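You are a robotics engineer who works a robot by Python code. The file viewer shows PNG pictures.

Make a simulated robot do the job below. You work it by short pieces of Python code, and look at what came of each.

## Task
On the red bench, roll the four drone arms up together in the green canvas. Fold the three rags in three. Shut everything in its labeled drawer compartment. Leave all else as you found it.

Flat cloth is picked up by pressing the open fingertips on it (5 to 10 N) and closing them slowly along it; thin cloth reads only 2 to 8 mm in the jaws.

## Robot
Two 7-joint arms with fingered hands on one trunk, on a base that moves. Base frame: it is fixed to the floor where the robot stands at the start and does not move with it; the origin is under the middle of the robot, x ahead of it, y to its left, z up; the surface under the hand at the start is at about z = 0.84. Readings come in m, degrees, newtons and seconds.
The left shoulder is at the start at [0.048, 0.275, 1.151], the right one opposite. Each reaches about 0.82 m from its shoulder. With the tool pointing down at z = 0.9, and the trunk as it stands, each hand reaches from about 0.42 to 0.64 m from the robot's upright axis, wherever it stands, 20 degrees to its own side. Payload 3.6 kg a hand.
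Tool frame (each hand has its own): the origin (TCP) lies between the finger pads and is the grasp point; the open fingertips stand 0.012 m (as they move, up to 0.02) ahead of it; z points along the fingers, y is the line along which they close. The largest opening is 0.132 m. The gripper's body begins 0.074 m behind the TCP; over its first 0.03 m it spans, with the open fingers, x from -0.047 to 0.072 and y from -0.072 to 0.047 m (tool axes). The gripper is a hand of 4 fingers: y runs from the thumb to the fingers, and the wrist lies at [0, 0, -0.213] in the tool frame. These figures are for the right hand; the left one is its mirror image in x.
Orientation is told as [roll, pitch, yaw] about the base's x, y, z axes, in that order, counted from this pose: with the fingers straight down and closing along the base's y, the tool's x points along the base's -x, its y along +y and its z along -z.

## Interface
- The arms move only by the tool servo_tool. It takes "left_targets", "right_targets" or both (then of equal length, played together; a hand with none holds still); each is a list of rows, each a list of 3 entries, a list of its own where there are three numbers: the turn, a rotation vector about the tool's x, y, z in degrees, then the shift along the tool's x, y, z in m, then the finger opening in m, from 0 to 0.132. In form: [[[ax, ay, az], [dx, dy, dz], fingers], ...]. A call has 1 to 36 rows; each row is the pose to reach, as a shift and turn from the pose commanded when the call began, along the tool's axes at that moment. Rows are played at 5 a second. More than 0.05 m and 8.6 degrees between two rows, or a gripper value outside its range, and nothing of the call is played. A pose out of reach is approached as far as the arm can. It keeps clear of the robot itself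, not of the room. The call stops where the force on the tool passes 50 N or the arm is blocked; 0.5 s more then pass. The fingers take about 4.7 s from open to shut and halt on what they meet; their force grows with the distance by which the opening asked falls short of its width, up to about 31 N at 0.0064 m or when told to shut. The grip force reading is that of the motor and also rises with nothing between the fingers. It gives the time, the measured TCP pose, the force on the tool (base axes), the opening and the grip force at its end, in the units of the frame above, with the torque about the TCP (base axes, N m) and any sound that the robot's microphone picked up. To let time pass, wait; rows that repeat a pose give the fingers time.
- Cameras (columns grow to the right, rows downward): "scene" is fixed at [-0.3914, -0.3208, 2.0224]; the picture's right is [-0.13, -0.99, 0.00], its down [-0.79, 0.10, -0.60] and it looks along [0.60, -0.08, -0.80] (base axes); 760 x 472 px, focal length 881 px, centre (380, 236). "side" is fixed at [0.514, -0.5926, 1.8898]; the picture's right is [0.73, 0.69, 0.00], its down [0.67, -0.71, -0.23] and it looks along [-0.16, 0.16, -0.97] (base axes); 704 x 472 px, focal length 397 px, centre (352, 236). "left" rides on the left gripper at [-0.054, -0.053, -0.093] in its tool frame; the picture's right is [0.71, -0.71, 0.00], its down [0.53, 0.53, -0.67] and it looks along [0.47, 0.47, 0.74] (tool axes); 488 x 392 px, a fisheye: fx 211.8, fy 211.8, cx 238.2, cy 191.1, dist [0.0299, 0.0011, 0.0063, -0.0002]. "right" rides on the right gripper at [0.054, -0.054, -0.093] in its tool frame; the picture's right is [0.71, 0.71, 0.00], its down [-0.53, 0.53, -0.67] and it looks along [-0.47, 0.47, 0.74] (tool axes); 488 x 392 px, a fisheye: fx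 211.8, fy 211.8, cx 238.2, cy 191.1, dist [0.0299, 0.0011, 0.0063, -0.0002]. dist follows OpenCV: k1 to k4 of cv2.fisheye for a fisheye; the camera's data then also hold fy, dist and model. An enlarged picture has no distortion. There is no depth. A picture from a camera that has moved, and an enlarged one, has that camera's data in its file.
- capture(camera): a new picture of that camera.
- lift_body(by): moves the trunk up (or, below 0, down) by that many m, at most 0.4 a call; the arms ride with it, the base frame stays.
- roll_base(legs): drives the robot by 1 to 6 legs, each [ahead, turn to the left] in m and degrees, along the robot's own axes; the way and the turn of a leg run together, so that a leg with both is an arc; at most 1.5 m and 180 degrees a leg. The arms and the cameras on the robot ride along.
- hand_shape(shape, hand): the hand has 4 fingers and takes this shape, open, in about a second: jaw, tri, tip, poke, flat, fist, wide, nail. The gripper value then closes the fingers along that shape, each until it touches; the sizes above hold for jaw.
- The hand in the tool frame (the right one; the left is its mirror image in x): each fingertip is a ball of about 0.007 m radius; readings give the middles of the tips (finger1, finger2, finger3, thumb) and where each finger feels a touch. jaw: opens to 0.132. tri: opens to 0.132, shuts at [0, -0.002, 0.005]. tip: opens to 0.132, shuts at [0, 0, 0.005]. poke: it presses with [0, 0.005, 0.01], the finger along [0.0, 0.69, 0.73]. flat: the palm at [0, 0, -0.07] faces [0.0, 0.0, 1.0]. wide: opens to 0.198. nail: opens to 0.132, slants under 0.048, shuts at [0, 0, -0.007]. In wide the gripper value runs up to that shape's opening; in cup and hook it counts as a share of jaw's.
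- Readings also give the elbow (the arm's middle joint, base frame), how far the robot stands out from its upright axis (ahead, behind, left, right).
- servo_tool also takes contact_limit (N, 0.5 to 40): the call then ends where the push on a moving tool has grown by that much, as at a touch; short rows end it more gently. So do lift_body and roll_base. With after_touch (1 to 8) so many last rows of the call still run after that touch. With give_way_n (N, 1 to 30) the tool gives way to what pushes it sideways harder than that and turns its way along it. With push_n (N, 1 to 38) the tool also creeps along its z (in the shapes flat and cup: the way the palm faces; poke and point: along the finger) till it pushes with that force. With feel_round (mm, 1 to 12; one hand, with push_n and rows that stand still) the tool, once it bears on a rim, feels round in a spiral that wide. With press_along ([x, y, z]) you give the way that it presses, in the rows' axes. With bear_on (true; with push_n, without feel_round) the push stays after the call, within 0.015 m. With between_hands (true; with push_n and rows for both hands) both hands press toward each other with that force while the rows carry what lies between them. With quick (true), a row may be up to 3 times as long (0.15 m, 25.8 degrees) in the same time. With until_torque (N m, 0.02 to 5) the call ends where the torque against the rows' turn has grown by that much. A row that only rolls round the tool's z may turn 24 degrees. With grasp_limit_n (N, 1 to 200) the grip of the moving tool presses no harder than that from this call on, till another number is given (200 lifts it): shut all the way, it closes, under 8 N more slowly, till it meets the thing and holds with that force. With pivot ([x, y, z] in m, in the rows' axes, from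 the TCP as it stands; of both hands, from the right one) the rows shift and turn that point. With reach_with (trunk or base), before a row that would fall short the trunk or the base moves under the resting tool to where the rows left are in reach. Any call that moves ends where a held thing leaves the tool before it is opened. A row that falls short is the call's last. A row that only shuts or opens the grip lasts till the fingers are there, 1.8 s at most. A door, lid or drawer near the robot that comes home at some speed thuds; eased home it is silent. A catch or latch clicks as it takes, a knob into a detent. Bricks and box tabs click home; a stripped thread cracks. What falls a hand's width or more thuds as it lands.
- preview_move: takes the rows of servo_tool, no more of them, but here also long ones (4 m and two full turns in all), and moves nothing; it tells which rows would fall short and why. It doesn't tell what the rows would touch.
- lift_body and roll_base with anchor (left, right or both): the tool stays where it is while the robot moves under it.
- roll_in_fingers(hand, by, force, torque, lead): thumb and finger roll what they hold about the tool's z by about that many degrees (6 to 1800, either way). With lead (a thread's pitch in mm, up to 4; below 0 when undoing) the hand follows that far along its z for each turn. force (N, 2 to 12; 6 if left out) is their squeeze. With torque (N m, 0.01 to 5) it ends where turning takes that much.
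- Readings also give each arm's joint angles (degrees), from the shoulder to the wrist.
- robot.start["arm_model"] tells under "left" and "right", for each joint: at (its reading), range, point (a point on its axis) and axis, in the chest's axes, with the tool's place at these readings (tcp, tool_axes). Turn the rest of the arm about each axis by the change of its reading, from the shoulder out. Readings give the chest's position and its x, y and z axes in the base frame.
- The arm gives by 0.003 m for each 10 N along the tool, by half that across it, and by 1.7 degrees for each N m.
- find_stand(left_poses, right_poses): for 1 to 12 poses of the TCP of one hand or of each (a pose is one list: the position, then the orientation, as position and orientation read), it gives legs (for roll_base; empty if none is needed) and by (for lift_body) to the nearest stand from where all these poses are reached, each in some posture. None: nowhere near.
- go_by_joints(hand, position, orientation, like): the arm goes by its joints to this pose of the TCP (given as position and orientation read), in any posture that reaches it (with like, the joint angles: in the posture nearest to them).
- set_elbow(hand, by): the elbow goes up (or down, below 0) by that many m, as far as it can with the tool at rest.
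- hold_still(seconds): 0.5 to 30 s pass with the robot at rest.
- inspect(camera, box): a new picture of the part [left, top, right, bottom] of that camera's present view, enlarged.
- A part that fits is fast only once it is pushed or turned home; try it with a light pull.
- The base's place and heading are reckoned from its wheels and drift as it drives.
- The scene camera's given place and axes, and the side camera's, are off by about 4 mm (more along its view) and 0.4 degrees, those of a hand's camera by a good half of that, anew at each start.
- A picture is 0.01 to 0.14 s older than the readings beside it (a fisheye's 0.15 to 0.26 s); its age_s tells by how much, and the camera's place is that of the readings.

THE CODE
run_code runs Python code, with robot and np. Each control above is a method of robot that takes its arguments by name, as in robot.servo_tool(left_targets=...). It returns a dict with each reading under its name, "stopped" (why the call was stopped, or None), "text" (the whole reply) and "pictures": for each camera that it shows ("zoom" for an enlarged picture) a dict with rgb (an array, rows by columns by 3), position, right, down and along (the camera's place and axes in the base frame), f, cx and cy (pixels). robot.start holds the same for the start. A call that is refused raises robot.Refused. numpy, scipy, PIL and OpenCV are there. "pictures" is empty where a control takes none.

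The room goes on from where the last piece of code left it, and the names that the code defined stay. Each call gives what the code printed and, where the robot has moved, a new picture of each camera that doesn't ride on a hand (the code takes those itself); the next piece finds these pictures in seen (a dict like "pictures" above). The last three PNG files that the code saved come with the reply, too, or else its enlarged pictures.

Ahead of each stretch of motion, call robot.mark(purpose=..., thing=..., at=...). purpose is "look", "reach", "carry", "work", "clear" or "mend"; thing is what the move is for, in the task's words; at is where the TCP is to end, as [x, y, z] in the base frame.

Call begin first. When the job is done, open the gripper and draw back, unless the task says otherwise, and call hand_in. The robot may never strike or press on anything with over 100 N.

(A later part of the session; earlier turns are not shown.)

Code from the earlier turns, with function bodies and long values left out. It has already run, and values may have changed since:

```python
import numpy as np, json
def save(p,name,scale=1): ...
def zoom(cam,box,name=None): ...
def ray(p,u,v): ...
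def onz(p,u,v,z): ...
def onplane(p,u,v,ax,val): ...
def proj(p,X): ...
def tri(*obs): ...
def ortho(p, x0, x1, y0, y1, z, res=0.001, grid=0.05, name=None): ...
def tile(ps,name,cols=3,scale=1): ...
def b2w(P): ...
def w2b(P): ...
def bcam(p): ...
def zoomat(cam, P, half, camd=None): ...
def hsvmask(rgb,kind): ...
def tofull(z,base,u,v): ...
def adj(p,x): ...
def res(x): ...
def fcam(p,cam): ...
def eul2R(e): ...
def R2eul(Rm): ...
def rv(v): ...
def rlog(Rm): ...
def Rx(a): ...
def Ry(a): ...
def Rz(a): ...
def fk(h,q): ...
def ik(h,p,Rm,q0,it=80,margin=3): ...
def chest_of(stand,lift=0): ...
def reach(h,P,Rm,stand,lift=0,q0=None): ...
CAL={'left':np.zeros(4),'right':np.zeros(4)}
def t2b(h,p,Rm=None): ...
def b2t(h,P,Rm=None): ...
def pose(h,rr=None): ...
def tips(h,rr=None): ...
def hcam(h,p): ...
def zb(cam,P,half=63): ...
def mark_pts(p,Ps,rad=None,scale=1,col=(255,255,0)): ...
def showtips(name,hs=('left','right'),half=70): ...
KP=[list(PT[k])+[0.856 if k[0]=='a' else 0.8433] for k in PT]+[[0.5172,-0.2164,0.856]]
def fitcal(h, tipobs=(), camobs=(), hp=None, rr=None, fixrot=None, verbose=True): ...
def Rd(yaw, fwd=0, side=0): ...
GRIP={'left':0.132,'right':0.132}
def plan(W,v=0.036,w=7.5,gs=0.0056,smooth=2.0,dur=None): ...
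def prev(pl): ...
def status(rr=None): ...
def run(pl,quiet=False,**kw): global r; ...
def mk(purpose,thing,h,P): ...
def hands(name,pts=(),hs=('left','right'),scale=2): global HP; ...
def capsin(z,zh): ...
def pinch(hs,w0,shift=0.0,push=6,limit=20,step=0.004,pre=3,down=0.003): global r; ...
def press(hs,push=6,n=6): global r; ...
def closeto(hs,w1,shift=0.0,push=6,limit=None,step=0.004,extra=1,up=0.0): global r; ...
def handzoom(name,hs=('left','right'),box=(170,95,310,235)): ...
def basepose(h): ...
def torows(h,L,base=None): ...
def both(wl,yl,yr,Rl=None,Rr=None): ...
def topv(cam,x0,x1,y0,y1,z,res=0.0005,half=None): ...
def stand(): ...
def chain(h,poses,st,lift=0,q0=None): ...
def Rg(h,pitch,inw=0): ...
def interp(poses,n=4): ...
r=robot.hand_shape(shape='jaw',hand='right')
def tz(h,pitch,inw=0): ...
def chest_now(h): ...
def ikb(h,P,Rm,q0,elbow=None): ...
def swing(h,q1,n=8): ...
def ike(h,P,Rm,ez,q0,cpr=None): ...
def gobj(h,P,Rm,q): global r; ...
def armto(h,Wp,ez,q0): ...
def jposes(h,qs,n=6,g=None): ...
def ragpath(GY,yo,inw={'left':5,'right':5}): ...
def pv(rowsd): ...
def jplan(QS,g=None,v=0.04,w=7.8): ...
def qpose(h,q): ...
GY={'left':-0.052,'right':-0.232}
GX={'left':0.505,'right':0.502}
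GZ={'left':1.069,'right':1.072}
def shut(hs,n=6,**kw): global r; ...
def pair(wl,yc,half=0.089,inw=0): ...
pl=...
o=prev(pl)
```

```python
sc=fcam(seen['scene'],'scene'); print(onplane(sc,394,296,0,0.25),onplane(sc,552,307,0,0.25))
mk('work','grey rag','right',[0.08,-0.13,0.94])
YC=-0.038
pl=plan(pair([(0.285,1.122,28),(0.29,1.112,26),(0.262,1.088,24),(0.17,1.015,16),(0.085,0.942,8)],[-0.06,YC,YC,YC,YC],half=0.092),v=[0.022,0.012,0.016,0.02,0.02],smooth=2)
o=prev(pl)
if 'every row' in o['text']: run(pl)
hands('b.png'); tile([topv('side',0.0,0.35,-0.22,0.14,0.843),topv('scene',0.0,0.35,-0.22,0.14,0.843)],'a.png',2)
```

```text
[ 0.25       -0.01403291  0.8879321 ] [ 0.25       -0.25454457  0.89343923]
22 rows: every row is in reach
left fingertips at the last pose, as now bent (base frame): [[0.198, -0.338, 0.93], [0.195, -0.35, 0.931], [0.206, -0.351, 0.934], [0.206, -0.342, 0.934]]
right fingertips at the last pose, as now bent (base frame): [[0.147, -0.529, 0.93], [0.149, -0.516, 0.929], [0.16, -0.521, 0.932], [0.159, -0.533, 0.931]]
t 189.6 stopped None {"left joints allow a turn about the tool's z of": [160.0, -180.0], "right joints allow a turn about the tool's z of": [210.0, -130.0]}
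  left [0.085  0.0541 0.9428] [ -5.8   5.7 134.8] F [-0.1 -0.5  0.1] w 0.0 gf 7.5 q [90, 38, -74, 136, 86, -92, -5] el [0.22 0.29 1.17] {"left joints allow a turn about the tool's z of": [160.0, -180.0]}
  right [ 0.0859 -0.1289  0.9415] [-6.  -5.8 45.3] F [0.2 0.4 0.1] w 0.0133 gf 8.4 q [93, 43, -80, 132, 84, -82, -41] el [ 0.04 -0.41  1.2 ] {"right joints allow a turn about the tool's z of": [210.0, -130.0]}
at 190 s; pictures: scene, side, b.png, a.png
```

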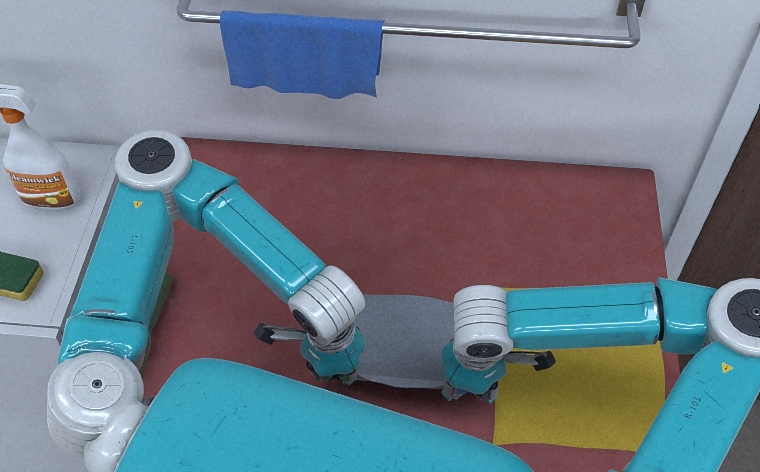

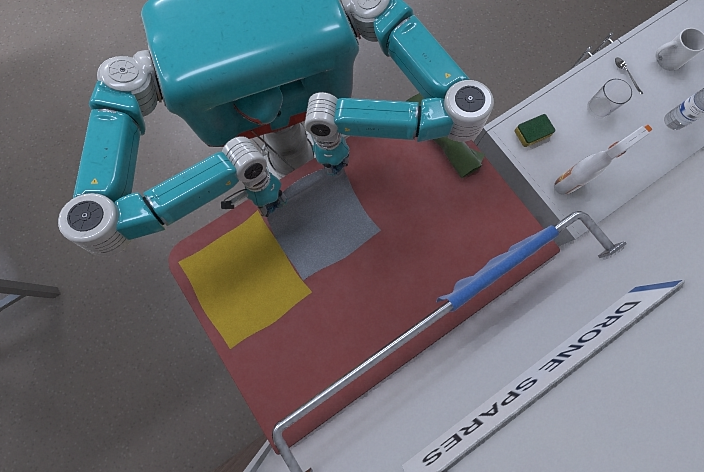

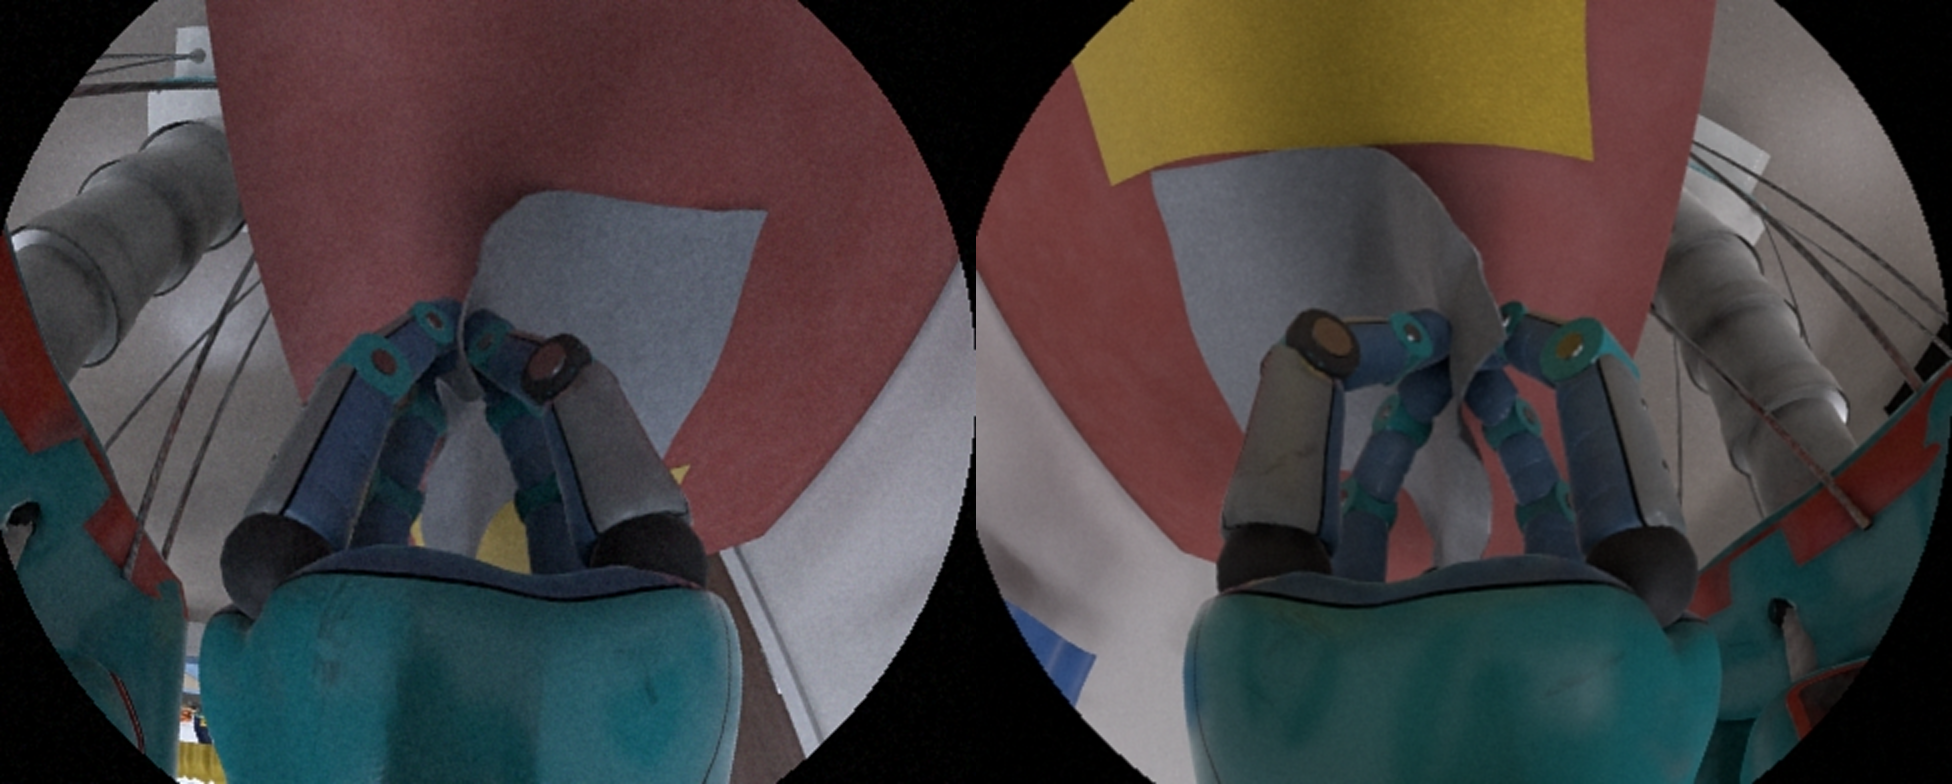

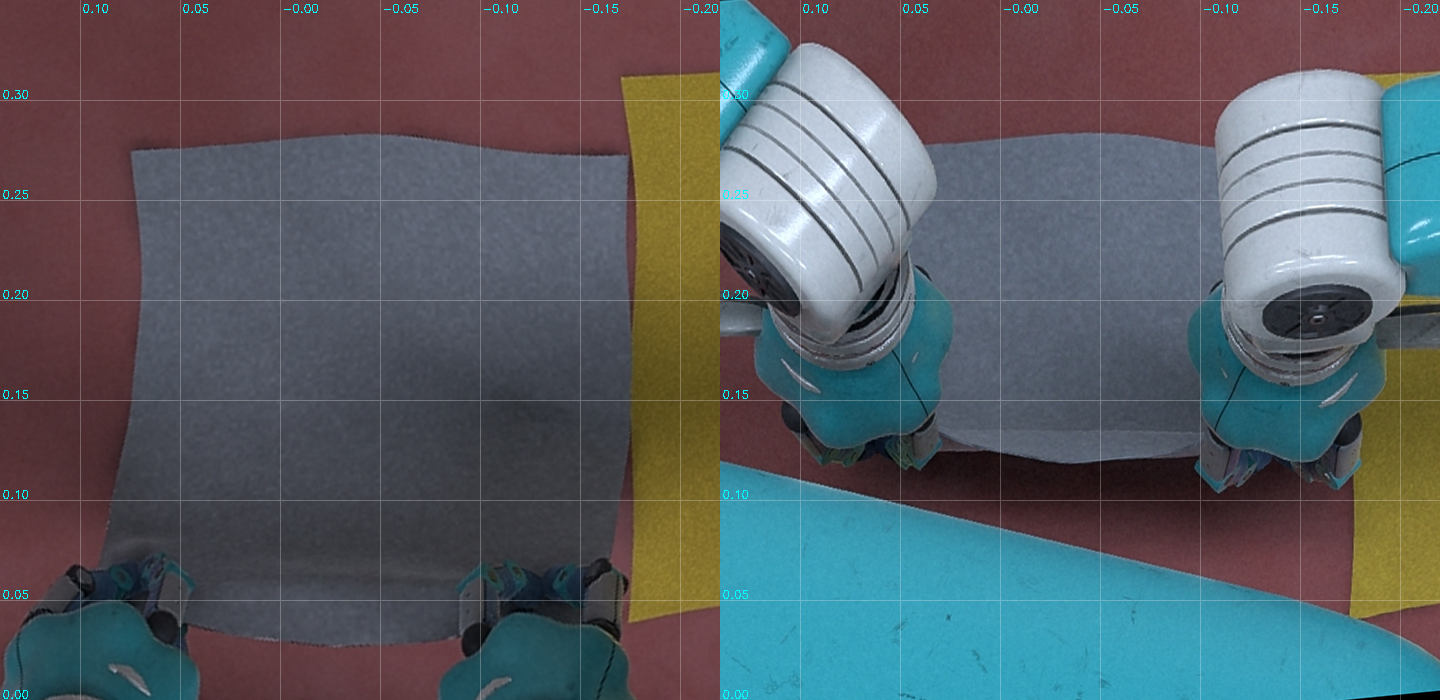

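```python
YC=-0.044
pl=plan(pair([(0.083,0.917,0),(0.118,0.908,-14),(0.146,0.889,-27),(0.164,0.868,-35)],[-0.04,-0.042,YC,YC],half=0.093),v=0.012,w=5,smooth=1.5)
o=prev(pl)
if 'every row' in o['text']: run(pl)
hands('b.png'); tile([topv('side',0.0,0.35,-0.22,0.14,0.848),topv('scene',0.0,0.35,-0.22,0.14,0.848)],'a.png',2)
```

```text
12 rows: every row is in reach
left fingertips at the last pose, as now bent (base frame): [[0.269, -0.36, 0.861], [0.266, -0.372, 0.862], [0.276, -0.374, 0.856], [0.277, -0.364, 0.857]]
right fingertips at the last pose, as now bent (base frame): [[0.22, -0.554, 0.86], [0.222, -0.541, 0.861], [0.231, -0.546, 0.855], [0.23, -0.558, 0.853]]
t 192.7 stopped None {"left joints allow a turn about the tool's z of": [120.0, -260.0], "right joints allow a turn about the tool's z of": [280.0, -80.0]}
  left [0.1637 0.0492 0.8673] [ 26.5 -23.7 129.2] F [0.8 0.8 1.6] w 0.0 gf 7.8 q [72, 38, -72, 91, 112, -91, -56] el [0.21 0.33 1.08] {"left joints allow a turn about the tool's z of": [120.0, -260.0]}
  right [ 0.1628 -0.1366  0.8677] [26.9 24.  51. ] F [-0.3  0.7  0.4] w 0.0129 gf 8.1 q [83, 22, -83, 68, 114, -101, -87] el [ 0.08 -0.33  1.11] {"right joints allow a turn about the tool's z of": [280.0, -80.0]}
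at 194 s; pictures: scene, side, b.png, a.png
```

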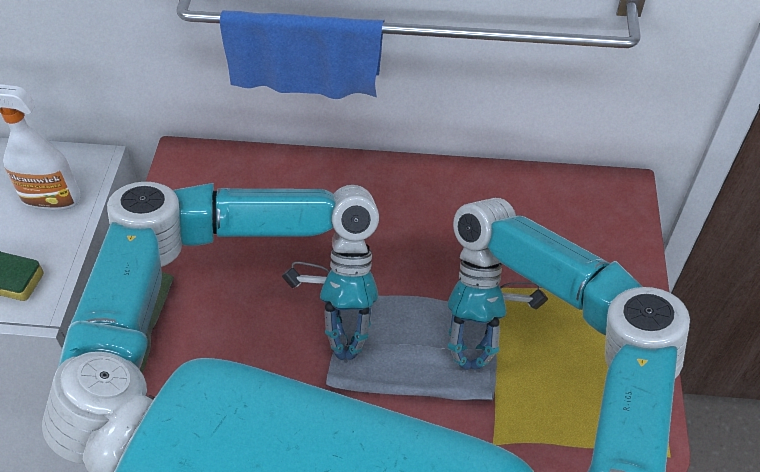

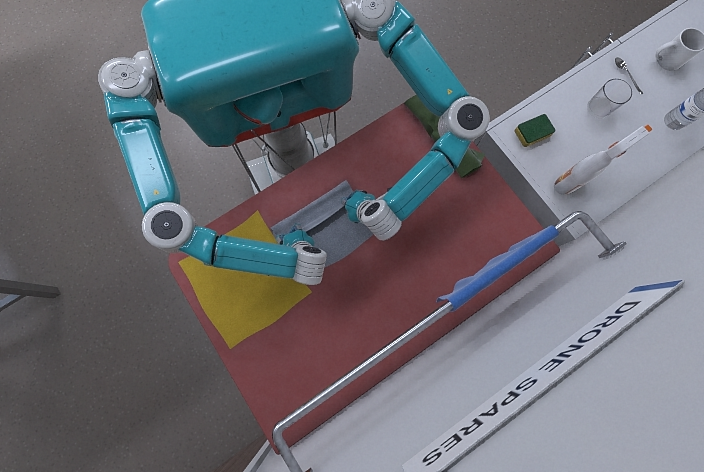

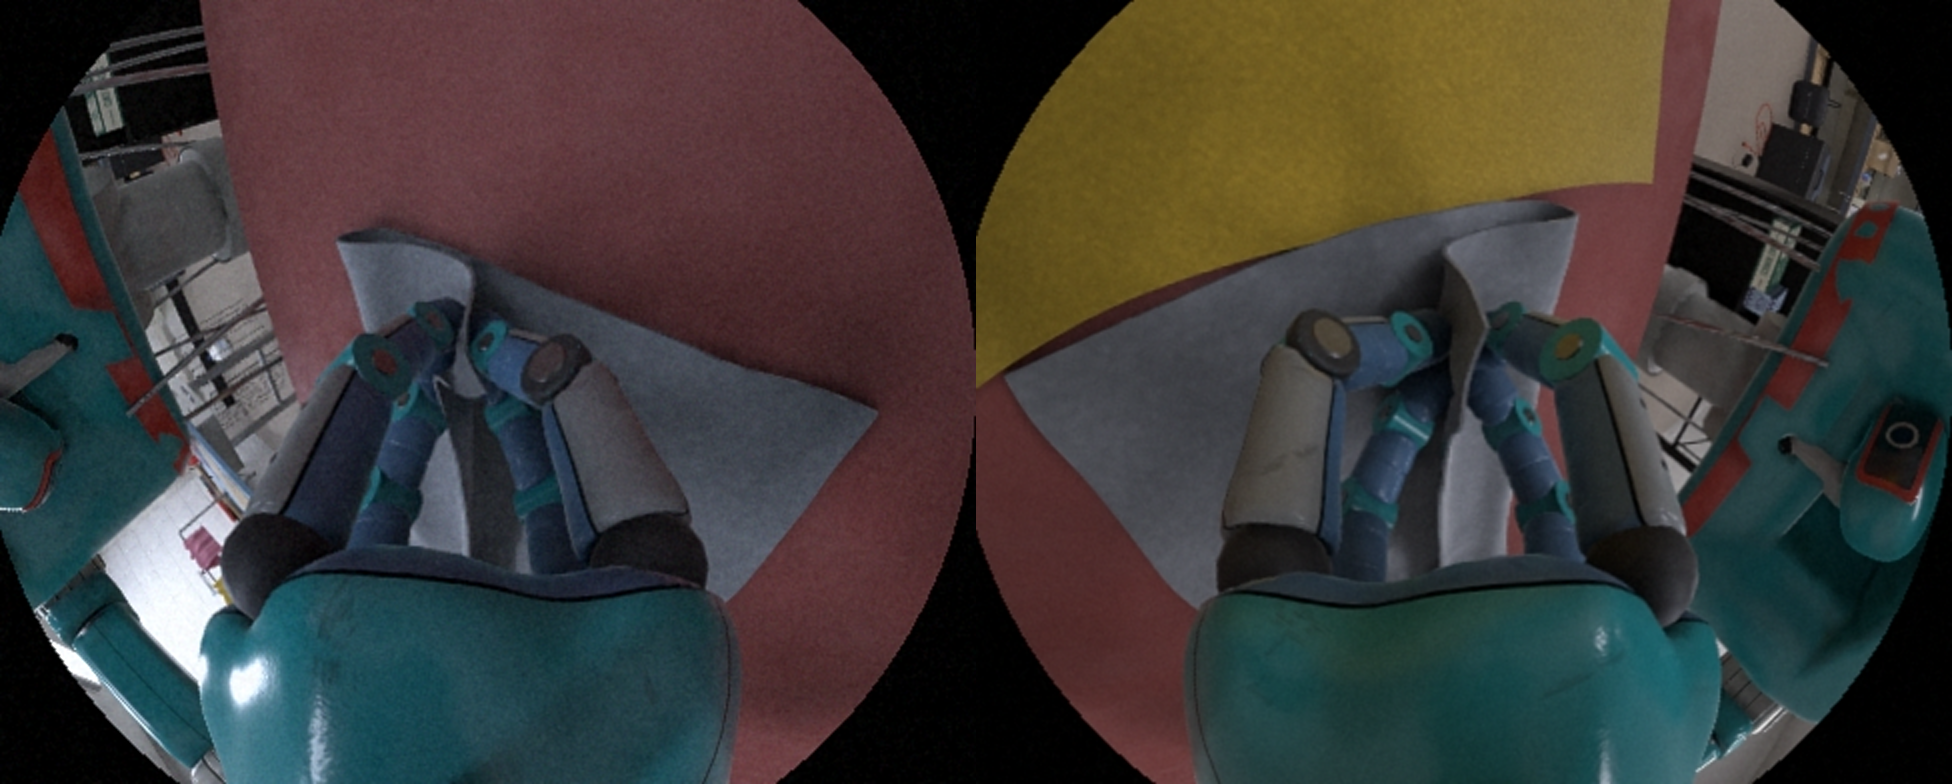

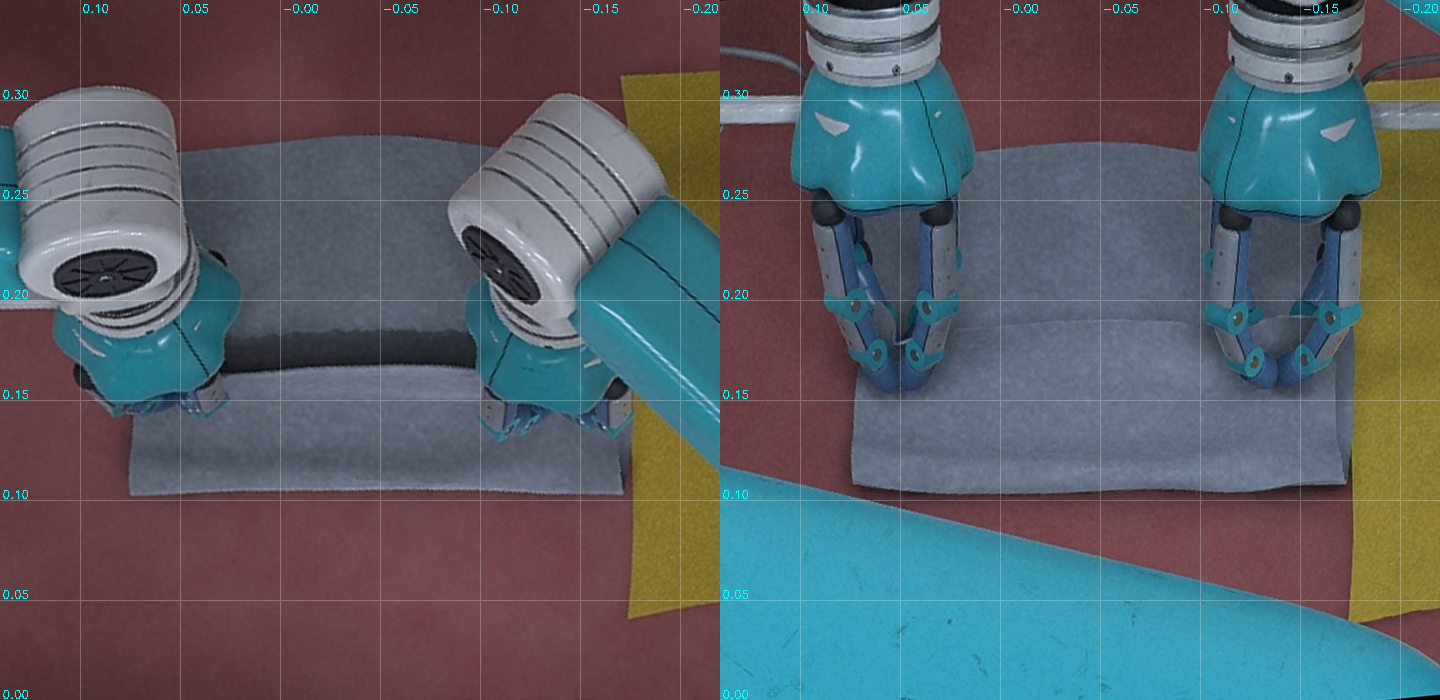

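```python
run(plan(pair([(0.153,0.869,-35)],YC,half=0.094),v=0.005,smooth=1),quiet=True)
mk('clear','grey rag','right',[0.23,-0.13,0.91])
W={h:[([0.153,YC+s*0.094,0.871],None,0.03),([0.185,YC+s*0.094,0.893],Rg(h,-30),0.05),([0.235,YC+s*0.088,0.915],Rd(165 if h=='left' else 15),0.07)] for h,s in (('left',1),('right',-1))}
GRIP.update(left=0.003,right=0.012)
run(plan(W,v=[0.01,0.012,0.02],smooth=1.5))
hands('b.png'); tile([topv('side',0.0,0.35,-0.22,0.14,0.848),topv('scene',0.0,0.35,-0.22,0.14,0.848)],'a.png',2)
```

```text
t 199.5 stopped None {"left joints allow a turn about the tool's z of": [150.0, -180.0], "right joints allow a turn about the tool's z of": [220.0, -120.0]}
  left [0.2352 0.0446 0.9143] [ 1.000e-01 -3.000e-01  1.654e+02] F [ 0.2 -0.2  0.1] w 0.0688 gf 0.1 q [85, 44, -77, 105, 91, -84, -13] el [0.21 0.33 1.16] {"left joints allow a turn about the tool's z of": [150.0, -180.0]}
  right [ 0.2344 -0.132   0.9151] [ 0.3  0.1 15. ] F [0.  0.4 0.2] w 0.0696 gf 0.1 q [94, 32, -85, 88, 97, -78, -45] el [ 0.07 -0.36  1.18] {"right joints allow a turn about the tool's z of": [220.0, -120.0]}
at 200 s; pictures: scene, side, b.png, a.png
```

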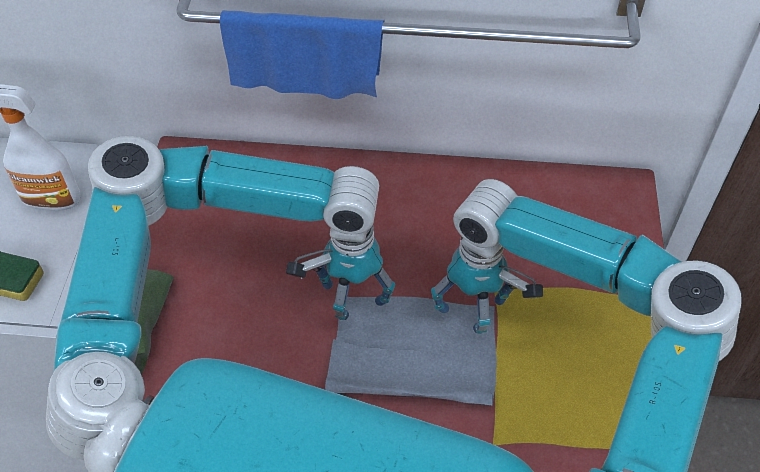

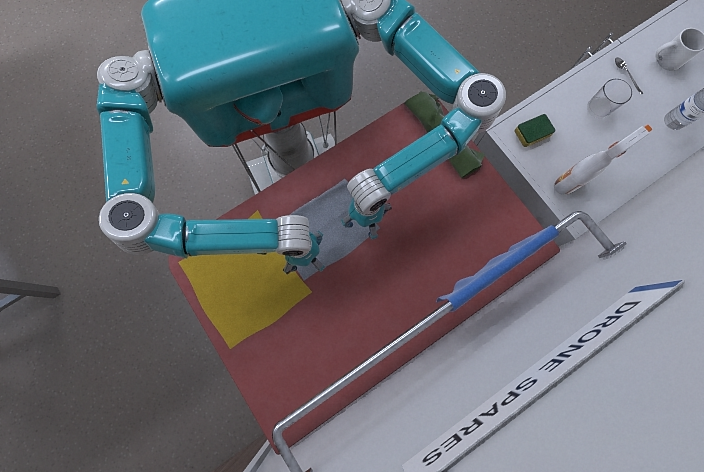

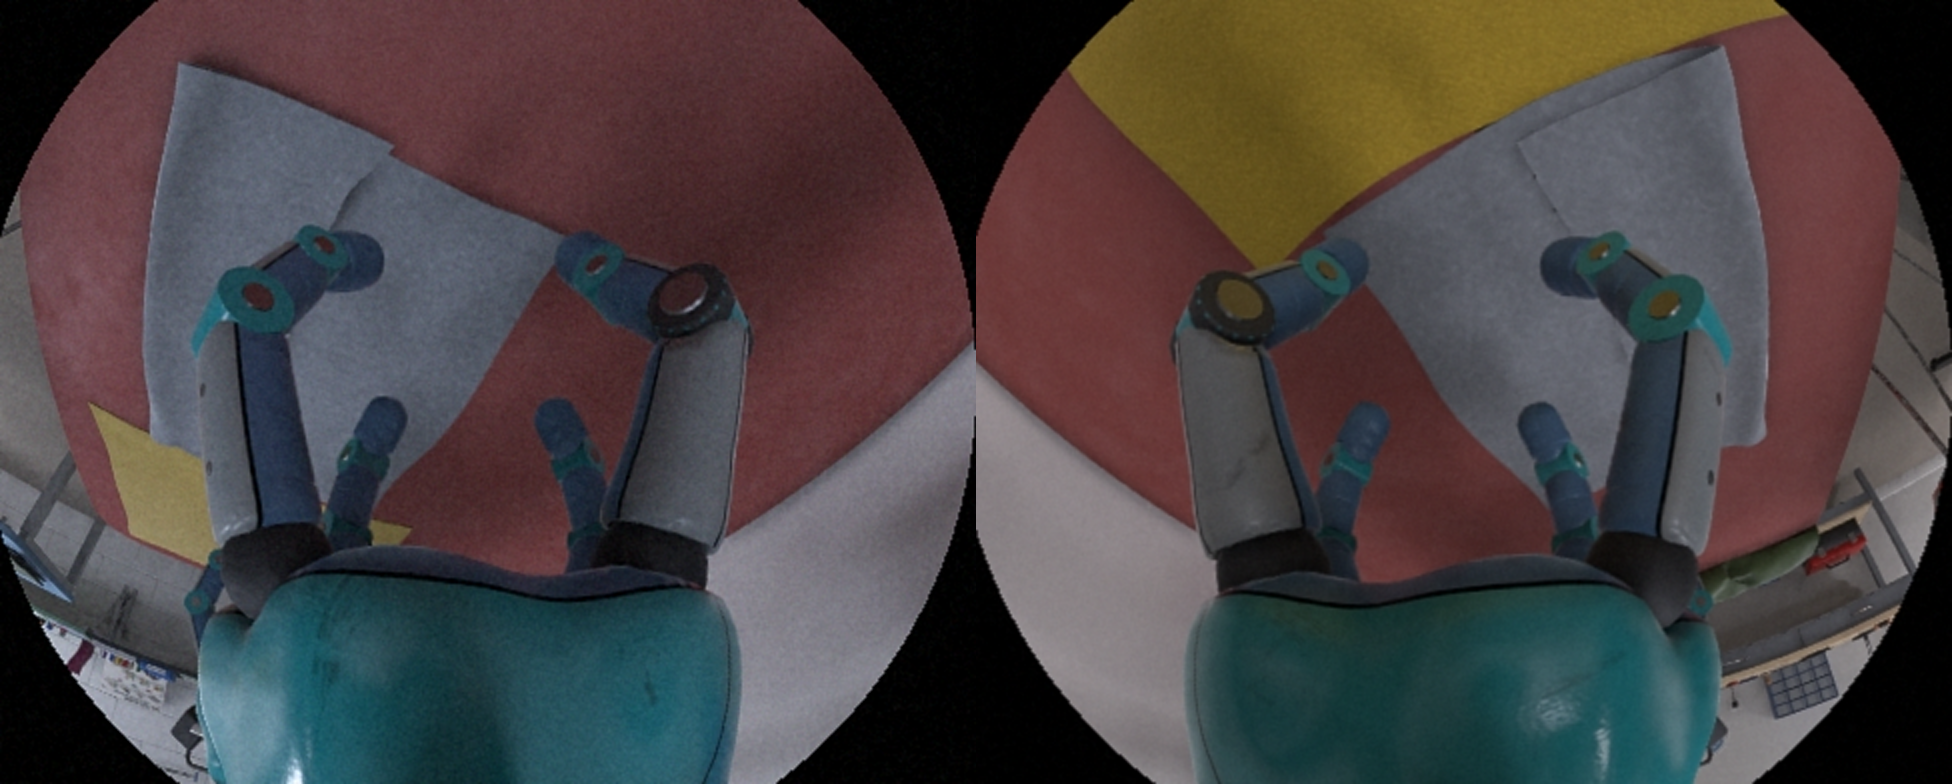

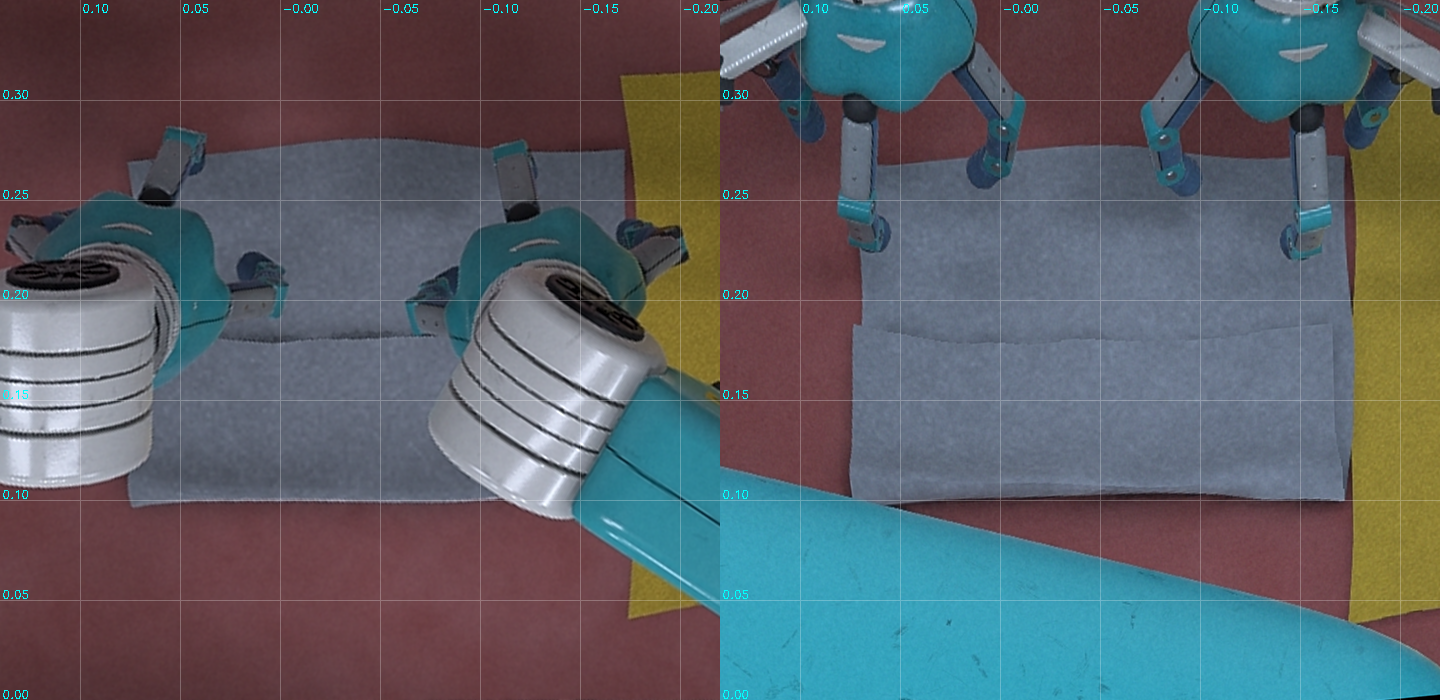

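```python
mk('reach','grey rag','right',[0.261,-0.13,0.857])
r=robot.hand_shape(shape='tip',hand='right'); r=robot.hand_shape(shape='tip',hand='left'); GRIP.update(left=0.132,right=0.132)
PLc=np.array([0.259,0.032]); PRc=np.array([0.261,-0.130])
run(plan({'left':[([0.25,0.04,0.90],Rd(178),0.07),([*PLc,0.866],Rd(180),0.056)],'right':[([0.25,-0.135,0.90],Rd(2),0.07),([*PRc,0.866],Rd(0),0.056)]},v=[0.02,0.012],smooth=1.5))
showtips('a.png',half=60); hands('b.png',KP[4:8])
```

```text
t 205.2 stopped None {"left joints allow a turn about the tool's z of": [170.0, -170.0], "right joints allow a turn about the tool's z of": [210.0, -130.0]}
  left [0.2586 0.0326 0.8661] [-1.000e-01  2.000e-01  1.799e+02] F [ 0.1 -0.3  0.4] w 0.057 gf 0.1 q [82, 40, -79, 97, 86, -81, -3] el [0.22 0.32 1.13] {"left joints allow a turn about the tool's z of": [170.0, -170.0]}
  right [ 0.2614 -0.1302  0.8659] [-0.1 -0.1  0.3] F [-0.3  0.1  0.1] w 0.054 gf 0.2 q [90, 27, -87, 79, 93, -76, -35] el [ 0.08 -0.34  1.15] {"right joints allow a turn about the tool's z of": [210.0, -130.0]}
at 205 s; pictures: scene, side, a.png, b.png
```

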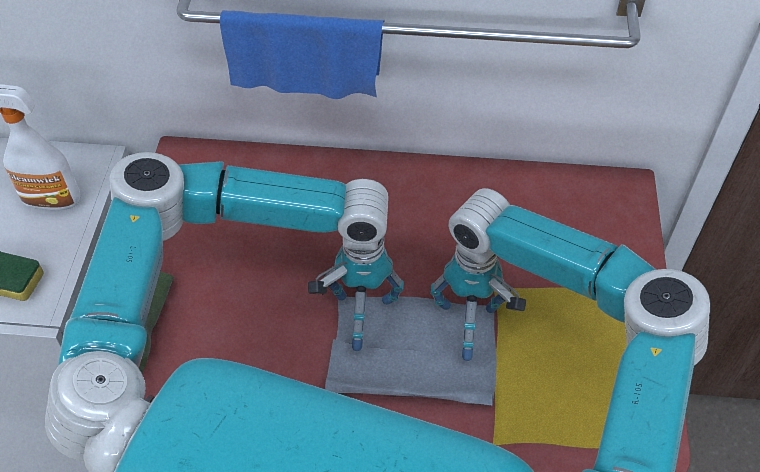

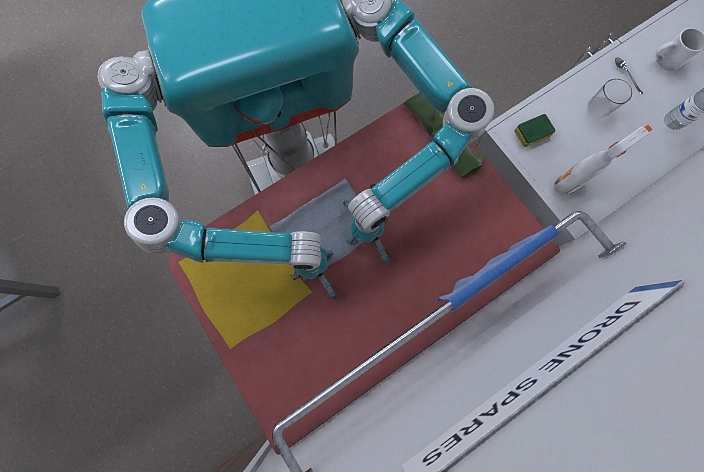

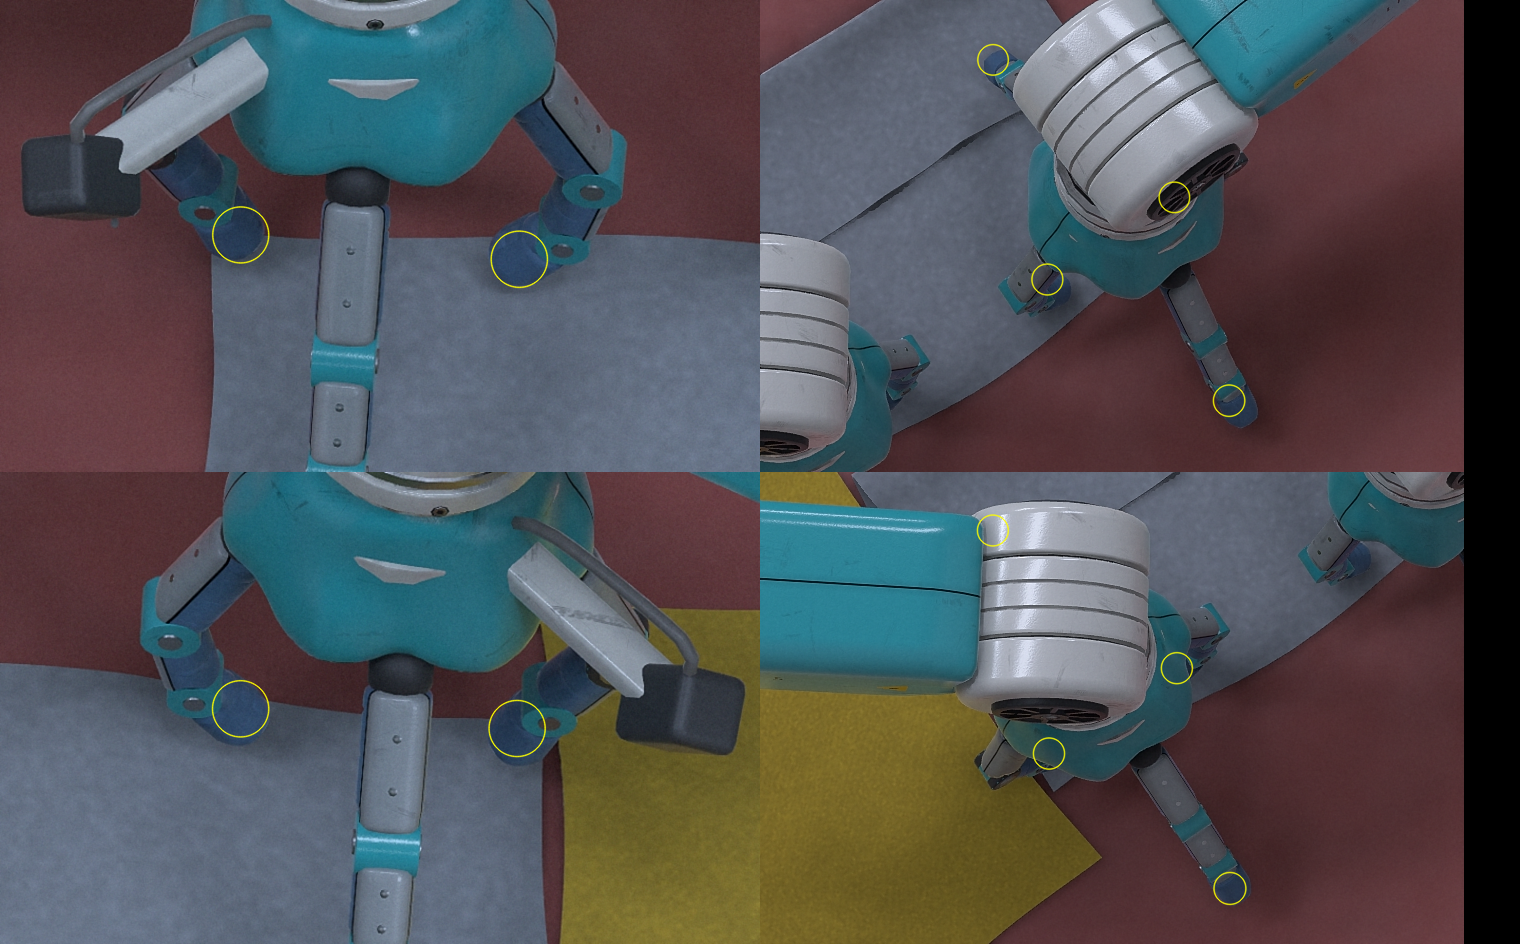

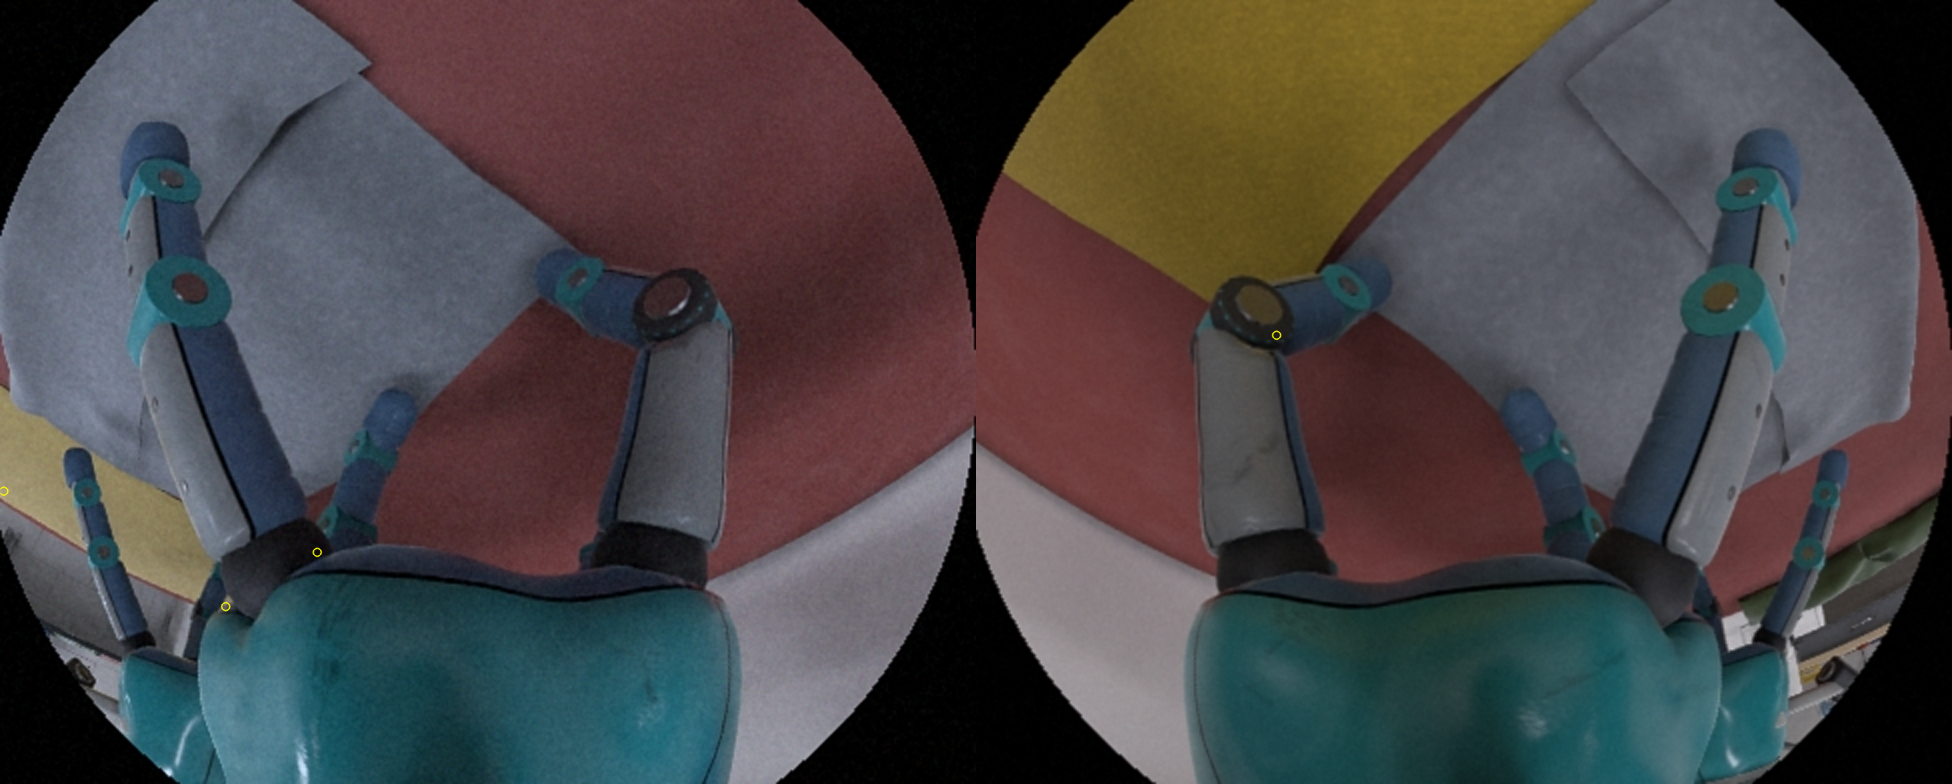

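```python
CAL['left']+=np.array([0.004,0,-0.003,0]); CAL['right']+=np.array([0,0.0005,-0.002,0])
run(plan({'left':[([*PLc,0.859],None)],'right':[([*PRc,0.859],None)]},v=0.005,smooth=1),grasp_limit_n=8,quiet=True)
press(('left','right'),6,5)
mk('work','grey rag','right',[0.261,-0.114,0.856])
closeto(('left','right'),0.0,0.016,extra=3,step=0.005,push=5)
hands('b.png'); tile([topv('side',0.0,0.35,-0.22,0.14,0.848),topv('scene',0.0,0.35,-0.22,0.14,0.848)],'a.png',2)
```

```text
t 207.4 stopped None {"left joints allow a turn about the tool's z of": [170.0, -170.0], "right joints allow a turn about the tool's z of": [210.0, -130.0]}
  left [0.259  0.0309 0.8567] [  0.4   0.3 179.9] F [-0.2 -0.8  5.7] w 0.057 gf 0.0 q [81, 39, -80, 97, 85, -80, -2] el [0.22 0.32 1.12] {'left_mean force': [-0.09, -0.54, 3.83], "left joints allow a turn about the tool's z of": [170.0, -170.0]}
  right [ 0.261  -0.1297  0.8554] [-0.2 -0.4 -0.1] F [ 0.2 -0.3  6.8] w 0.0559 gf 0.1 q [89, 26, -88, 78, 92, -75, -34] el [ 0.08 -0.34  1.14] {'right_mean force': [-0.15, 0.11, 3.34], "right joints allow a turn about the tool's z of": [210.0, -130.0]}
[[-0.0968, 0.0002, -0.0101], [0.0001, 0.0341, 0.0052], [0.0931, 0.0003, -0.0067], [-0.0001, -0.0348, 0.0048]] [[0.0951, 0.0004, -0.0088], [-0.0001, 0.034, 0.0055], [-0.0964, -0.0003, -0.0095], [-0.0004, -0.0347, 0.0049]]
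t 208.7 stopped stopped in row 4 (right hand): the held thing left the tool; the commanded pose is now the measured one {"left joints allow a turn about the tool's z of": [170.0, -170.0], "right joints allow a turn about the tool's z of": [210.0, -130.0], 'stopped in row 4 (right hand)': 'the held thing left the tool; the commanded pose is now the measured one'}
  left [0.2589 0.0289 0.8536] [-1.000e-01  2.000e-01  1.799e+02] F [-0.1 -0.   1.1] w 0.0314 gf 8.1 q [81, 38, -80, 97, 85, -81, -2] el [0.22 0.31 1.12] {"left joints allow a turn about the tool's z of": [170.0, -170.0]}
  right [ 0.2613 -0.127   0.8534] [-0.2 -0.2 -0.2] F [-0.2 -0.3  1.3] w 0.0333 gf 7.8 q [89, 26, -88, 78, 92, -75, -34] el [ 0.08 -0.34  1.14] {"right joints allow a turn about the tool's z of": [210.0, -130.0]}
[[-0.0805, 0.0, 0.0011], [-0.0004, 0.0128, 0.0016], [0.0851, -0.0003, 0.0001], [0.0003, -0.0161, 0.0025]] [[0.09, 0.0001, -0.004], [0.0, 0.0164, 0.0022], [-0.0919, 0.0004, -0.0059], [0.0005, -0.0192, 0.0025]]
at 210 s; pictures: scene, side, b.png, a.png
```

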